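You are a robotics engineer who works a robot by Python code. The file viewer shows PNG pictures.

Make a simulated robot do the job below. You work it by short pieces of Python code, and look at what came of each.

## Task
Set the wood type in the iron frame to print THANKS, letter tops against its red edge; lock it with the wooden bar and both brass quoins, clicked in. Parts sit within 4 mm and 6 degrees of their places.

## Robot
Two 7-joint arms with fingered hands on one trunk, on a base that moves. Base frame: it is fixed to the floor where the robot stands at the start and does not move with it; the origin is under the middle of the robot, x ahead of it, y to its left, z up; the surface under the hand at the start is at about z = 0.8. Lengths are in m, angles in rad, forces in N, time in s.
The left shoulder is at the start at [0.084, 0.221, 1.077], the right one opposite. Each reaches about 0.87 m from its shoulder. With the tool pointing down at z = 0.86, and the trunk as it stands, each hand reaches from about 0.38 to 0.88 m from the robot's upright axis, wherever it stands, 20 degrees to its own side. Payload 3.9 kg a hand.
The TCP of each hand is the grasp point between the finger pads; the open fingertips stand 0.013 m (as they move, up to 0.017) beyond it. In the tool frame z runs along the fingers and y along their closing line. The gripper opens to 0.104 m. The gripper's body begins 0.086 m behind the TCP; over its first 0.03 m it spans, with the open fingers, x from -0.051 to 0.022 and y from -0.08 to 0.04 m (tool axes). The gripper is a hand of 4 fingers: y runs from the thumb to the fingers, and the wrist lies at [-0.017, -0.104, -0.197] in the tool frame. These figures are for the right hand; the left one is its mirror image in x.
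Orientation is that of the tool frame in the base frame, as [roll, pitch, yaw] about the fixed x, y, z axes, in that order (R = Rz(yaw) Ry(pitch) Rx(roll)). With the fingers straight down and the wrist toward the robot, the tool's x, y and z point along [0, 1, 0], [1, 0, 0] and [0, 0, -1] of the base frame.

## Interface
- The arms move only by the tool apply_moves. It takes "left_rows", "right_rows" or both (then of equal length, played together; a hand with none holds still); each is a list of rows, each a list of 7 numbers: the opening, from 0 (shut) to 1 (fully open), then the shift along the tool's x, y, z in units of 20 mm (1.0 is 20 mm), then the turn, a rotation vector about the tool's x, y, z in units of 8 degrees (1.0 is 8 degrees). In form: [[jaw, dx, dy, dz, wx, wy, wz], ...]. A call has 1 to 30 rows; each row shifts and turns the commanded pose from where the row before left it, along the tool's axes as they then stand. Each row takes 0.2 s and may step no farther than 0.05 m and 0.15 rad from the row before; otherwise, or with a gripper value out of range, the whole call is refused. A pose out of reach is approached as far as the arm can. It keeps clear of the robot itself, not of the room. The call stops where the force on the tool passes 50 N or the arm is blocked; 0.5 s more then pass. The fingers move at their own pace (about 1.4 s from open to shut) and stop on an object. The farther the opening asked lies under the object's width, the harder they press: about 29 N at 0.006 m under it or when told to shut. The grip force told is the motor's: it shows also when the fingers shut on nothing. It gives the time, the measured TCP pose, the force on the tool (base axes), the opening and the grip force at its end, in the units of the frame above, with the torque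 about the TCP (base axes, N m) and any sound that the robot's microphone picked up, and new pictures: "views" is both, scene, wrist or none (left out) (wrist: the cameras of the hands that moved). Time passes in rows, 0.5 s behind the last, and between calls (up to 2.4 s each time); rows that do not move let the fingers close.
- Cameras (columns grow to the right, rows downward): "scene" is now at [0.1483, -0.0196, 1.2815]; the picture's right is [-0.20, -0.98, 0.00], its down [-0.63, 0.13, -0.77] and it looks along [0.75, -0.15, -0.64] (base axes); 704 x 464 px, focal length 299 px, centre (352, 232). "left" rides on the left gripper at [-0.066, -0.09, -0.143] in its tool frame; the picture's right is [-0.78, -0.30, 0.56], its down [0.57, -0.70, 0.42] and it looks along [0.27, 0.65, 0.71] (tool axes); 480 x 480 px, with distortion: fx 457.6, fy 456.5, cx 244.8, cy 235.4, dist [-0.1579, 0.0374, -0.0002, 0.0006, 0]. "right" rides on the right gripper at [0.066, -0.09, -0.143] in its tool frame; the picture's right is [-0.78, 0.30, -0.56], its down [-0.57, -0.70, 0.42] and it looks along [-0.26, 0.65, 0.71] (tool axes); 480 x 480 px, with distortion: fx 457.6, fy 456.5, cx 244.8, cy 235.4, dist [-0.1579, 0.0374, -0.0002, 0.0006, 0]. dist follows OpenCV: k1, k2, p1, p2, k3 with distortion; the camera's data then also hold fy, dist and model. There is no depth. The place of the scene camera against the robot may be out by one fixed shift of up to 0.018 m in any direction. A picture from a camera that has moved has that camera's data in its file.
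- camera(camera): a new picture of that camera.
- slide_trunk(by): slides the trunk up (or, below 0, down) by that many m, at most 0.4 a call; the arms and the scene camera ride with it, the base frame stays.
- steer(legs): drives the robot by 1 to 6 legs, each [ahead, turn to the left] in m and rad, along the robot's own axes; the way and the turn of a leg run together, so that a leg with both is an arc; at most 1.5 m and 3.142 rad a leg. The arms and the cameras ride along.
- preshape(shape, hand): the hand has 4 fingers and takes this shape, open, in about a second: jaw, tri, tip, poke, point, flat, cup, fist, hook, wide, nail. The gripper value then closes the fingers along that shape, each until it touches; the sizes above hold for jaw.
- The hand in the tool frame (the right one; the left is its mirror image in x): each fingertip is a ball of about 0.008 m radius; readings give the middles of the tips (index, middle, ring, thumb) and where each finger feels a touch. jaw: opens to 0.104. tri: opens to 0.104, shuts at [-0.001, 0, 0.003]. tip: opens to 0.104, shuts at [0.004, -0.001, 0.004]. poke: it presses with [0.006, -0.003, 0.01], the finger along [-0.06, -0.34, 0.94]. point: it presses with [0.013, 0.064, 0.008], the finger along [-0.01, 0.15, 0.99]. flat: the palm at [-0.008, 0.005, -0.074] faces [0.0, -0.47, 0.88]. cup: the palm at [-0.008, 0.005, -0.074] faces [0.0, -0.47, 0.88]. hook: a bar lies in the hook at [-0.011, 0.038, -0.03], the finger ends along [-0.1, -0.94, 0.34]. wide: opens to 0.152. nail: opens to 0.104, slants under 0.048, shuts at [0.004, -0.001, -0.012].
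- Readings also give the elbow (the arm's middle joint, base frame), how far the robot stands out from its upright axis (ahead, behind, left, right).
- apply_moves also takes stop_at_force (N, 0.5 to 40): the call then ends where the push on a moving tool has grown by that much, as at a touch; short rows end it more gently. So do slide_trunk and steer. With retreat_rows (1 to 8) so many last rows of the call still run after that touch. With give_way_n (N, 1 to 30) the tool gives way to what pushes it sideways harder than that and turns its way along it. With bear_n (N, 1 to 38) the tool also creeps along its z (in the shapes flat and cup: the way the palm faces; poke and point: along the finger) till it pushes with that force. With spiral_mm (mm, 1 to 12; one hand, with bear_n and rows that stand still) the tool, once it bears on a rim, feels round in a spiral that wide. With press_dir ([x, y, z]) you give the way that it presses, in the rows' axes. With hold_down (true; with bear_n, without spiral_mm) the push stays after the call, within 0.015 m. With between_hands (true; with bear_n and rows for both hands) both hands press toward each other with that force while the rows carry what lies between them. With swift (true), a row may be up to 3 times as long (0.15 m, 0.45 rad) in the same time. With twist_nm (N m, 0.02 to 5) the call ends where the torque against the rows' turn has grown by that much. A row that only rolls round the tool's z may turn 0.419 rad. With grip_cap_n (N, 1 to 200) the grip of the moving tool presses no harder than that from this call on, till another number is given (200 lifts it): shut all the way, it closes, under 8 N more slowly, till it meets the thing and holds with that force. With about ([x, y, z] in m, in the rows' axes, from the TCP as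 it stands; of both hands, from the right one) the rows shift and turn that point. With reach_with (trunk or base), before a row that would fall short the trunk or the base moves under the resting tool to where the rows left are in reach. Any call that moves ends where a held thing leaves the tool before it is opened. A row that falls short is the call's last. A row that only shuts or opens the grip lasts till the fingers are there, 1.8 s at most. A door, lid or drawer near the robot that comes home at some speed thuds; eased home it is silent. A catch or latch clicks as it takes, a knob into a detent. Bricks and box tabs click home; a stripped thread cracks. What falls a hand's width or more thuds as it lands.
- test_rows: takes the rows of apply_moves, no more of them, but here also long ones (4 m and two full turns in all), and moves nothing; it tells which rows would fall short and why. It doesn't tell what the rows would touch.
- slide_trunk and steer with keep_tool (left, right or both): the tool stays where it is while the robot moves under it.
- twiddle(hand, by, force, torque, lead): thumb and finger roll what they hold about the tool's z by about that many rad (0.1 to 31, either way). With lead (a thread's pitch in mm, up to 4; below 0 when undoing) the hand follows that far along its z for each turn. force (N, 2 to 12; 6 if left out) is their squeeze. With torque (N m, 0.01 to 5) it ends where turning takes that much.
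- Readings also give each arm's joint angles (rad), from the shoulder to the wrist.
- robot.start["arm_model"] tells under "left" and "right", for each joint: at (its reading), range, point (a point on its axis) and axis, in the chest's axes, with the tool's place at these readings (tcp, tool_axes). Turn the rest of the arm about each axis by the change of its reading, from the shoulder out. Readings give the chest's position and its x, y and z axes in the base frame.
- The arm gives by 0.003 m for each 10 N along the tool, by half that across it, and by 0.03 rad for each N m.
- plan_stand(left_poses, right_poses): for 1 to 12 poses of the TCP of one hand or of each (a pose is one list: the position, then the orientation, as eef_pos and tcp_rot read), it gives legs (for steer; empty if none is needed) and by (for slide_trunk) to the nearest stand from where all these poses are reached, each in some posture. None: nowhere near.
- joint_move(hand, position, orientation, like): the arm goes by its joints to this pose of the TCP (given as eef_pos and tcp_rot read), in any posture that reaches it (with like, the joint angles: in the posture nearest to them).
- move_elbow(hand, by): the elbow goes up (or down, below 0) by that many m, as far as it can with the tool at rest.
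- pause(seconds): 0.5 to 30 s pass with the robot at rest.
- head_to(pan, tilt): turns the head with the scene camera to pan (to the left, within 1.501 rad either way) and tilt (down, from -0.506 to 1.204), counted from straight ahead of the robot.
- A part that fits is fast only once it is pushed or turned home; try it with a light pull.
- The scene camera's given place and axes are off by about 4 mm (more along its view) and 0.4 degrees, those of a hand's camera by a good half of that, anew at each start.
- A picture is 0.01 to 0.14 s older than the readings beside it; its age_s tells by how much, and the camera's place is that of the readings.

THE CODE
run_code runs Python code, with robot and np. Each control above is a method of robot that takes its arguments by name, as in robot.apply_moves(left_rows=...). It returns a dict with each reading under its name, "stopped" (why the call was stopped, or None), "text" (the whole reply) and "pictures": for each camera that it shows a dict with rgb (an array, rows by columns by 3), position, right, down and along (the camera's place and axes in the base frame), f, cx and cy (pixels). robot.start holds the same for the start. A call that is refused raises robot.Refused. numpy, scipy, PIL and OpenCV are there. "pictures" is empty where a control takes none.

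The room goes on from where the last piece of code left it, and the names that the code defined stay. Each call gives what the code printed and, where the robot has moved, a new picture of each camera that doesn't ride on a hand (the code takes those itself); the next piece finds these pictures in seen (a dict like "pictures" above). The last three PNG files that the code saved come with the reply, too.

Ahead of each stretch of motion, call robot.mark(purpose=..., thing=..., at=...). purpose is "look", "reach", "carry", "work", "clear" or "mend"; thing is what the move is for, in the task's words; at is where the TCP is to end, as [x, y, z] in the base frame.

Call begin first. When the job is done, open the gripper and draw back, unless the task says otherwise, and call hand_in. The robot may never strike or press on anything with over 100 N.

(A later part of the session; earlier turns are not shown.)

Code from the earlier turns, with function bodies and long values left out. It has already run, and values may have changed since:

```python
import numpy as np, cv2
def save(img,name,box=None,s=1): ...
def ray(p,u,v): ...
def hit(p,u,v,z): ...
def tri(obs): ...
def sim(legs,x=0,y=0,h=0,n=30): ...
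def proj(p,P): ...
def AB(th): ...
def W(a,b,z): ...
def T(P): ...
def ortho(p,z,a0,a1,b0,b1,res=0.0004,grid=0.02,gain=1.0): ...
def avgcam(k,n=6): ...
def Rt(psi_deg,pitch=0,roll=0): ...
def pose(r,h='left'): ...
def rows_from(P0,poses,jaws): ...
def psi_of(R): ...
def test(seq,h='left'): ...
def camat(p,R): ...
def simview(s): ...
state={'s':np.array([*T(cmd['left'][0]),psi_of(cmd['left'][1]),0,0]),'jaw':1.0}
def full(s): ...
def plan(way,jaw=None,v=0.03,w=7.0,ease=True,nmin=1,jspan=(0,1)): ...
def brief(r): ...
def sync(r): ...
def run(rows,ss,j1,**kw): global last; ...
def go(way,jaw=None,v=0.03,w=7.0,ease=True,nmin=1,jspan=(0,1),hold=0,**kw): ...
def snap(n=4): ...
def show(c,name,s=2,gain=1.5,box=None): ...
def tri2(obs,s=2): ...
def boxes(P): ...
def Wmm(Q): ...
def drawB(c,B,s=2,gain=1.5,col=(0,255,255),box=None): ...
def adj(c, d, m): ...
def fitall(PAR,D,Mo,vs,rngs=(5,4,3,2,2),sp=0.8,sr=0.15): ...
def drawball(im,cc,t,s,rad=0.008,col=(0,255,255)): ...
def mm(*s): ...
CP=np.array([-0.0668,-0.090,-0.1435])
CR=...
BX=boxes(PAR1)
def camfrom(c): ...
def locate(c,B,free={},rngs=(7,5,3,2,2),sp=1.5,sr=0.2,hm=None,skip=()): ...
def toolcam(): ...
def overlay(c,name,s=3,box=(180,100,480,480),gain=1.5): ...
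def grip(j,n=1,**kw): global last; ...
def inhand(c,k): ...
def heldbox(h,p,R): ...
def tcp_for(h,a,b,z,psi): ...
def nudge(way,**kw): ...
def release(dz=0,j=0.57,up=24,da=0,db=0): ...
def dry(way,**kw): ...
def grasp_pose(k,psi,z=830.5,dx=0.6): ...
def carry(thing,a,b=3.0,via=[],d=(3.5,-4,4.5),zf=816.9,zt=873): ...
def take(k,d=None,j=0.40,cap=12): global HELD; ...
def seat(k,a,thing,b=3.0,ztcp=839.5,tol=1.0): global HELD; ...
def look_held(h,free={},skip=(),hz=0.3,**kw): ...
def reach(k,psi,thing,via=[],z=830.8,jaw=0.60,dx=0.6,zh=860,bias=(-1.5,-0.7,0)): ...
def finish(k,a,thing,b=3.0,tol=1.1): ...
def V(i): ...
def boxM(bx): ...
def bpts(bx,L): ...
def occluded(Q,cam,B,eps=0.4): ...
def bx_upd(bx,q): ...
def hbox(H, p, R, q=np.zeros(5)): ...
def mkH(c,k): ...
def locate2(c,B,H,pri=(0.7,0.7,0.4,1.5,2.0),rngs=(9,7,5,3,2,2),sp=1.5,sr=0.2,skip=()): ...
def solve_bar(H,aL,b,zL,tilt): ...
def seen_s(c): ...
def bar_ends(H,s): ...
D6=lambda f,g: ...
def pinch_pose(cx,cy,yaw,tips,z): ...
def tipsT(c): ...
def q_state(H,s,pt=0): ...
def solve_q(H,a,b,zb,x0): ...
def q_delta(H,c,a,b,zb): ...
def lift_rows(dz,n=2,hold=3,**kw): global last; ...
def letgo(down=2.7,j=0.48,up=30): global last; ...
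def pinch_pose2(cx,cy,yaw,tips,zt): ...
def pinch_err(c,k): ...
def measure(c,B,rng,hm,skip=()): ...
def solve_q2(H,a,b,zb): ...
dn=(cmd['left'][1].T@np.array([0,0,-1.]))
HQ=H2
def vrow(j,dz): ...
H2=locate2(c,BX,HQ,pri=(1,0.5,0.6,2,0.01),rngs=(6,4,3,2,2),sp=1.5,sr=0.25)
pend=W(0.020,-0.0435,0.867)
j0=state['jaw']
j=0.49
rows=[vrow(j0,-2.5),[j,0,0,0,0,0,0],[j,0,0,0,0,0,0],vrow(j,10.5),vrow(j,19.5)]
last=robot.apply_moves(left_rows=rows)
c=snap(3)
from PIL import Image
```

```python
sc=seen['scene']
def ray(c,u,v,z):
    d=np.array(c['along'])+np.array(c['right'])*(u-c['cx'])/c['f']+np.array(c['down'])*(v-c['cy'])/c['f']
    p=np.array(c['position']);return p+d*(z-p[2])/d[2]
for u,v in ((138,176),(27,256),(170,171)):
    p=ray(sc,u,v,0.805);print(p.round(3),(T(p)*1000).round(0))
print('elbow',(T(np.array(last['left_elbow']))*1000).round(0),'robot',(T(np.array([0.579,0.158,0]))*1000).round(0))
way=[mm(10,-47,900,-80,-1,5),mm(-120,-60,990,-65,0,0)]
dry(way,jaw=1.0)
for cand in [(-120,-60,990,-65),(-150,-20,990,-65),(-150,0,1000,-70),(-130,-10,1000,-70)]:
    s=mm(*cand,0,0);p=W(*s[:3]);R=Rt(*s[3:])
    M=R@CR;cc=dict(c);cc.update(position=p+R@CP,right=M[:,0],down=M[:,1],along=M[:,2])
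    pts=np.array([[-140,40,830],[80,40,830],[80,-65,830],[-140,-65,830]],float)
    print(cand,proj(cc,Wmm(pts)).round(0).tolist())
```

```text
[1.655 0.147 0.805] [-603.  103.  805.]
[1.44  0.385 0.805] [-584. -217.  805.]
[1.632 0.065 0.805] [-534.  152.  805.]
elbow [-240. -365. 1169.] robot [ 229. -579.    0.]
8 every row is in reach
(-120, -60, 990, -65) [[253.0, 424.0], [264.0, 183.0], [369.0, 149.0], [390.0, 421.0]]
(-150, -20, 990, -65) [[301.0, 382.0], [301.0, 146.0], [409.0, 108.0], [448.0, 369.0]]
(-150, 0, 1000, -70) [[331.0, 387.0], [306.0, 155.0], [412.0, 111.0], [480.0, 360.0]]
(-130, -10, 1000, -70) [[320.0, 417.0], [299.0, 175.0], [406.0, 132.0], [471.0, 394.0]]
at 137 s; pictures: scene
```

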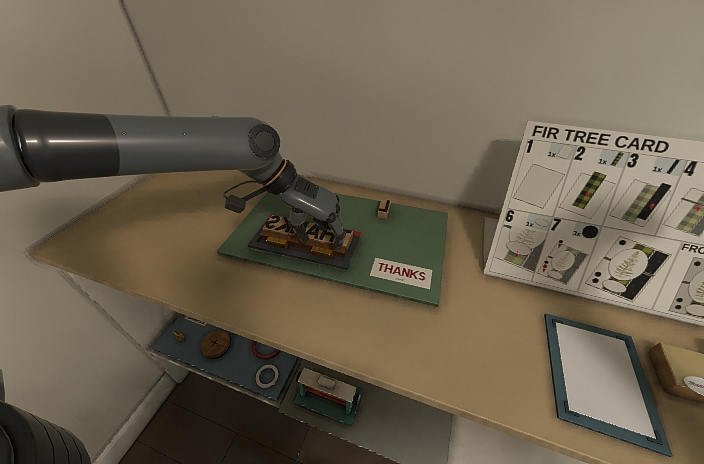

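```python
way=[mm(10,-45,900,-80,-1,5),mm(-140,-20,995,-65,0,0)]
dry(way,jaw=1.0)
robot.mark(purpose="clear", thing="second brass quoin", at=[float(x) for x in W(-0.140,-0.020,0.995)])
go(way,jaw=1.0,jspan=(0.1,1))
c=snap(6)
save(c['rgb'],'final_hand.png',None,2)
sc=avgcam('scene',6)
save(sc['rgb'],'final_scene.png',(200,170,460,320),4)
```

```text
9 every row is in reach
t 138.9 a,b,z [-142.1  -19.   992. ] psi -64.79 tilt [-0.21 -0.34] F(a,b,z) [ 0.2 -1.  -0.9] w 0.0936 gf 0.0 stop None
    left_fingertips: [[-0.0121, 0.0588, 0.0017], [0.0115, -0.0029, -0.0457], [0.0298, -0.0074, -0.0546], [0.0004, -0.0597, 0.001]]
    left_elbow: [1.0643, 0.3169, 1.185]
    left joints allow a turn about the tool's z of: [1.222, -4.014]
at 142 s; pictures: scene, final_hand.png, final_scene.png
```

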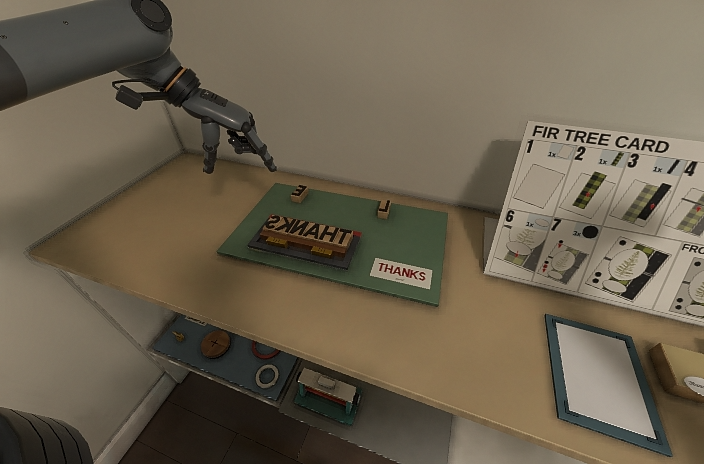

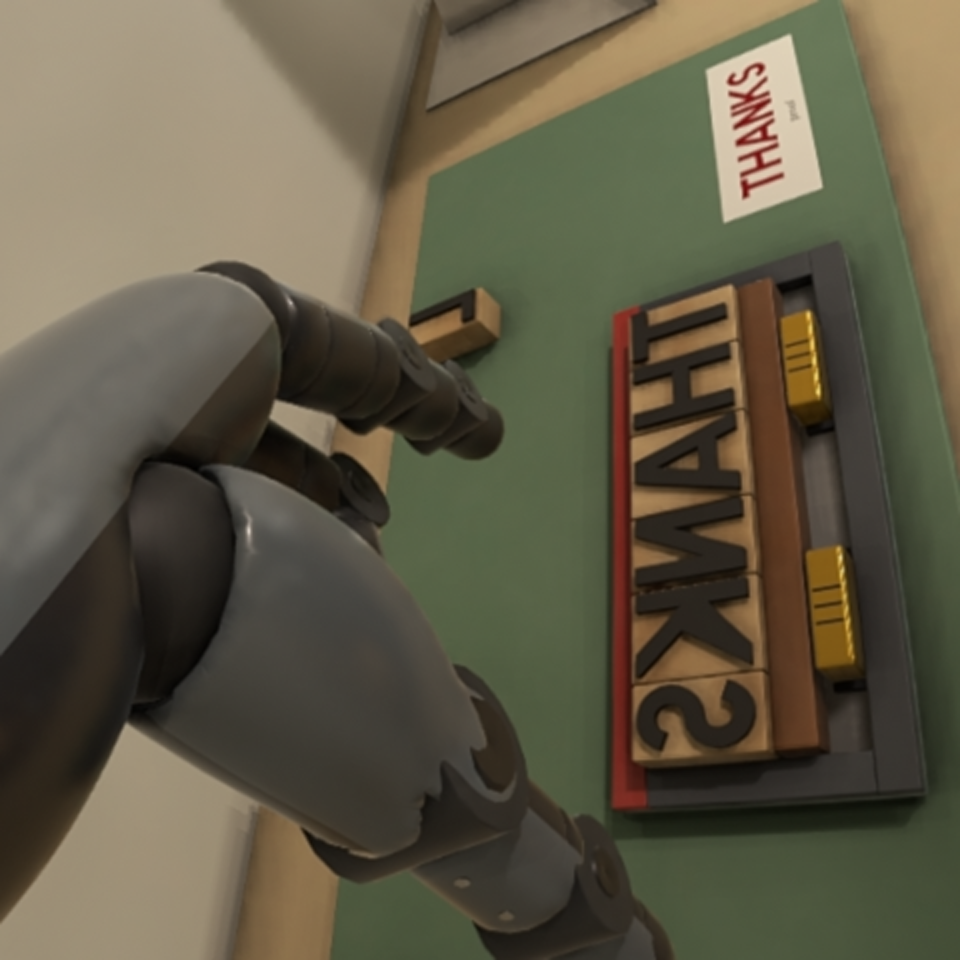

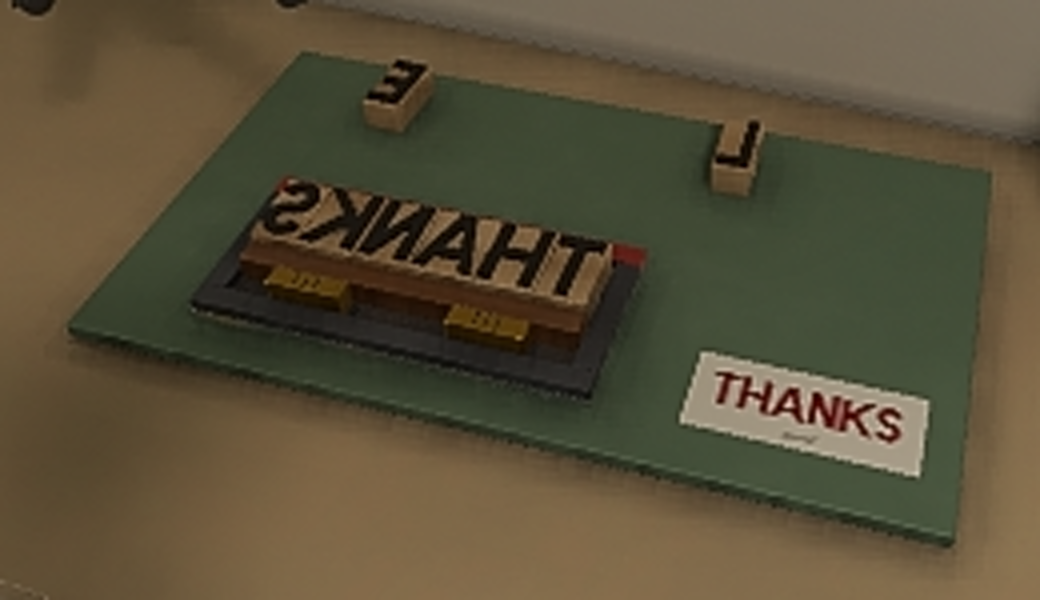

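```python
BX['q1']=(21,-45.7,-90,43,13.3,816.9,833.9)
B={k:v for k,v in BX.items() if k not in('E','L')}
fr={k:(2,2,2,0.7) for k in ('S','K','N','A','H','T','bar','q1','q2')}
try:
    cc,BB=locate(c,B,free=fr)
    overlay(c,'final_ov.png',s=4,box=(280,100,480,420))
except Exception as e:
    print('err',repr(e))
# top-down view at the face height, mirrored = the print
aa,bb=np.meshgrid(np.arange(-160,100,0.25),np.arange(55,-80,-0.25))
P=np.c_[aa.ravel(),bb.ravel(),np.full(aa.size,836.5)]
uv=proj(c.get('cc',c),Wmm(P)).astype(np.float32)
im=cv2.remap(c['rgb'],uv[:,0].reshape(aa.shape),uv[:,1].reshape(aa.shape),cv2.INTER_CUBIC)
im=np.clip(im.astype(float)*1.4,0,255).astype(np.uint8)
save(np.vstack([im,im[:,::-1]]),'final_print.png')
```

```text
n {'K': 26, 'H': 21, 'lw': 33, 'q2': 68, 'lug2': 22, 'S': 67, 'lug1': 6, 'rw': 6, 'N': 23, 'lug0': 20, 'T': 27, 'bar': 136, 'A': 24, 'red': 72, 'q1': 59, 'near': 72} rms 0.78
TCP seen [-139.7  -15.2  986.8] psi -64.97  minus reading [ 2.4  3.8 -5.2]  minus cmd [ 0.3  4.8 -8.2]
S [-114.4    1.7    0.4   49.4   27.9  816.5  835.3]
K [-84.9   2.  180.3  49.4  34.7 816.6 835.4]
N [-52.6   2.2  -0.5  49.4  31.8 816.6 835.4]
A [-16.4   1.6   1.2  49.4  37.6 817.  835.8]
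H [ 19.5   2.3   0.4  49.4  34.  816.6 835.4]
T [ 51.9   1.6  -0.1  49.4  29.8 816.7 835.5]
bar [-29.3 -30.   90.1 197.5  15.9 815.9 830.8]
q1 [ 21.6 -46.1 -90.   43.   13.3 816.6 833.6]
q2 [-81.7 -46.2 -89.   43.   13.3 816.8 833.8]
at 142 s; pictures: final_ov.png, final_print.png
```

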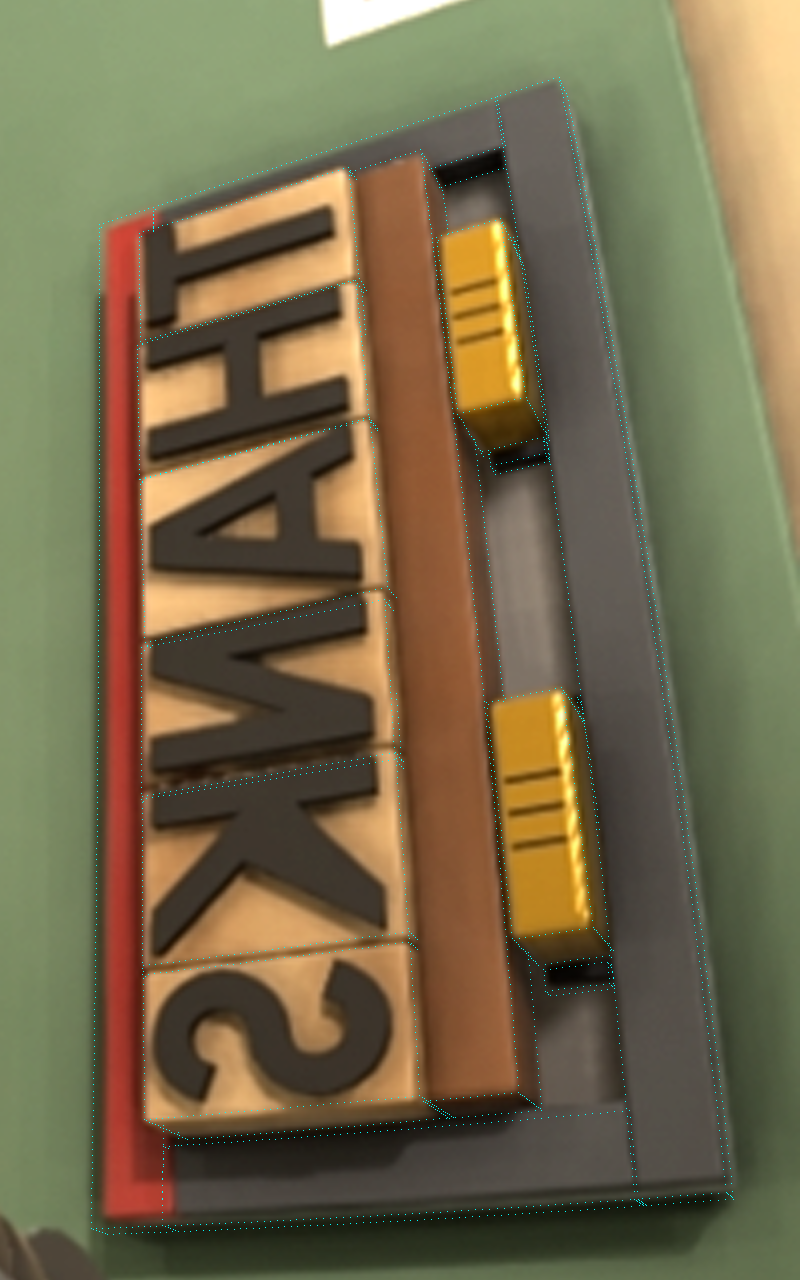

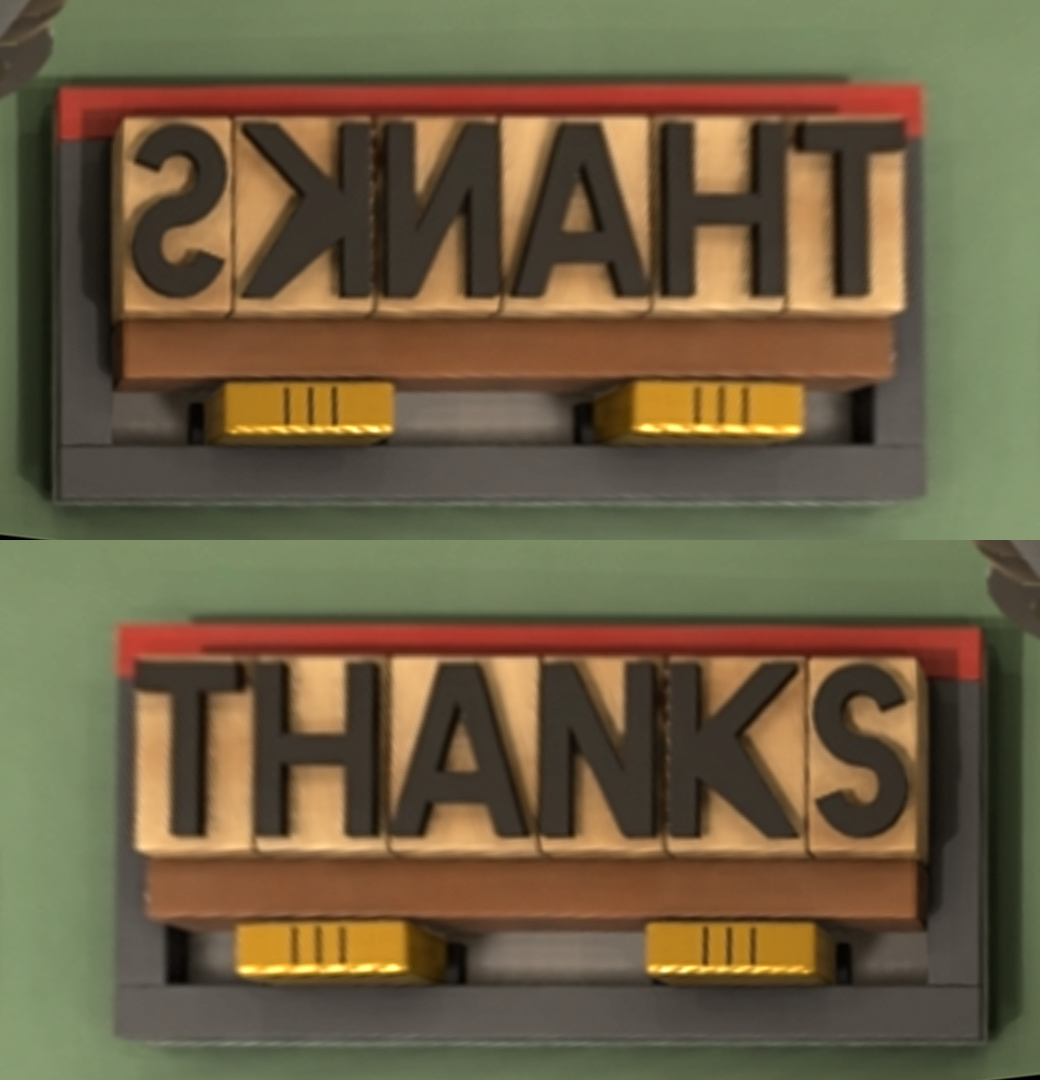

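Request:
hand_in()

```text
Handed in.
```

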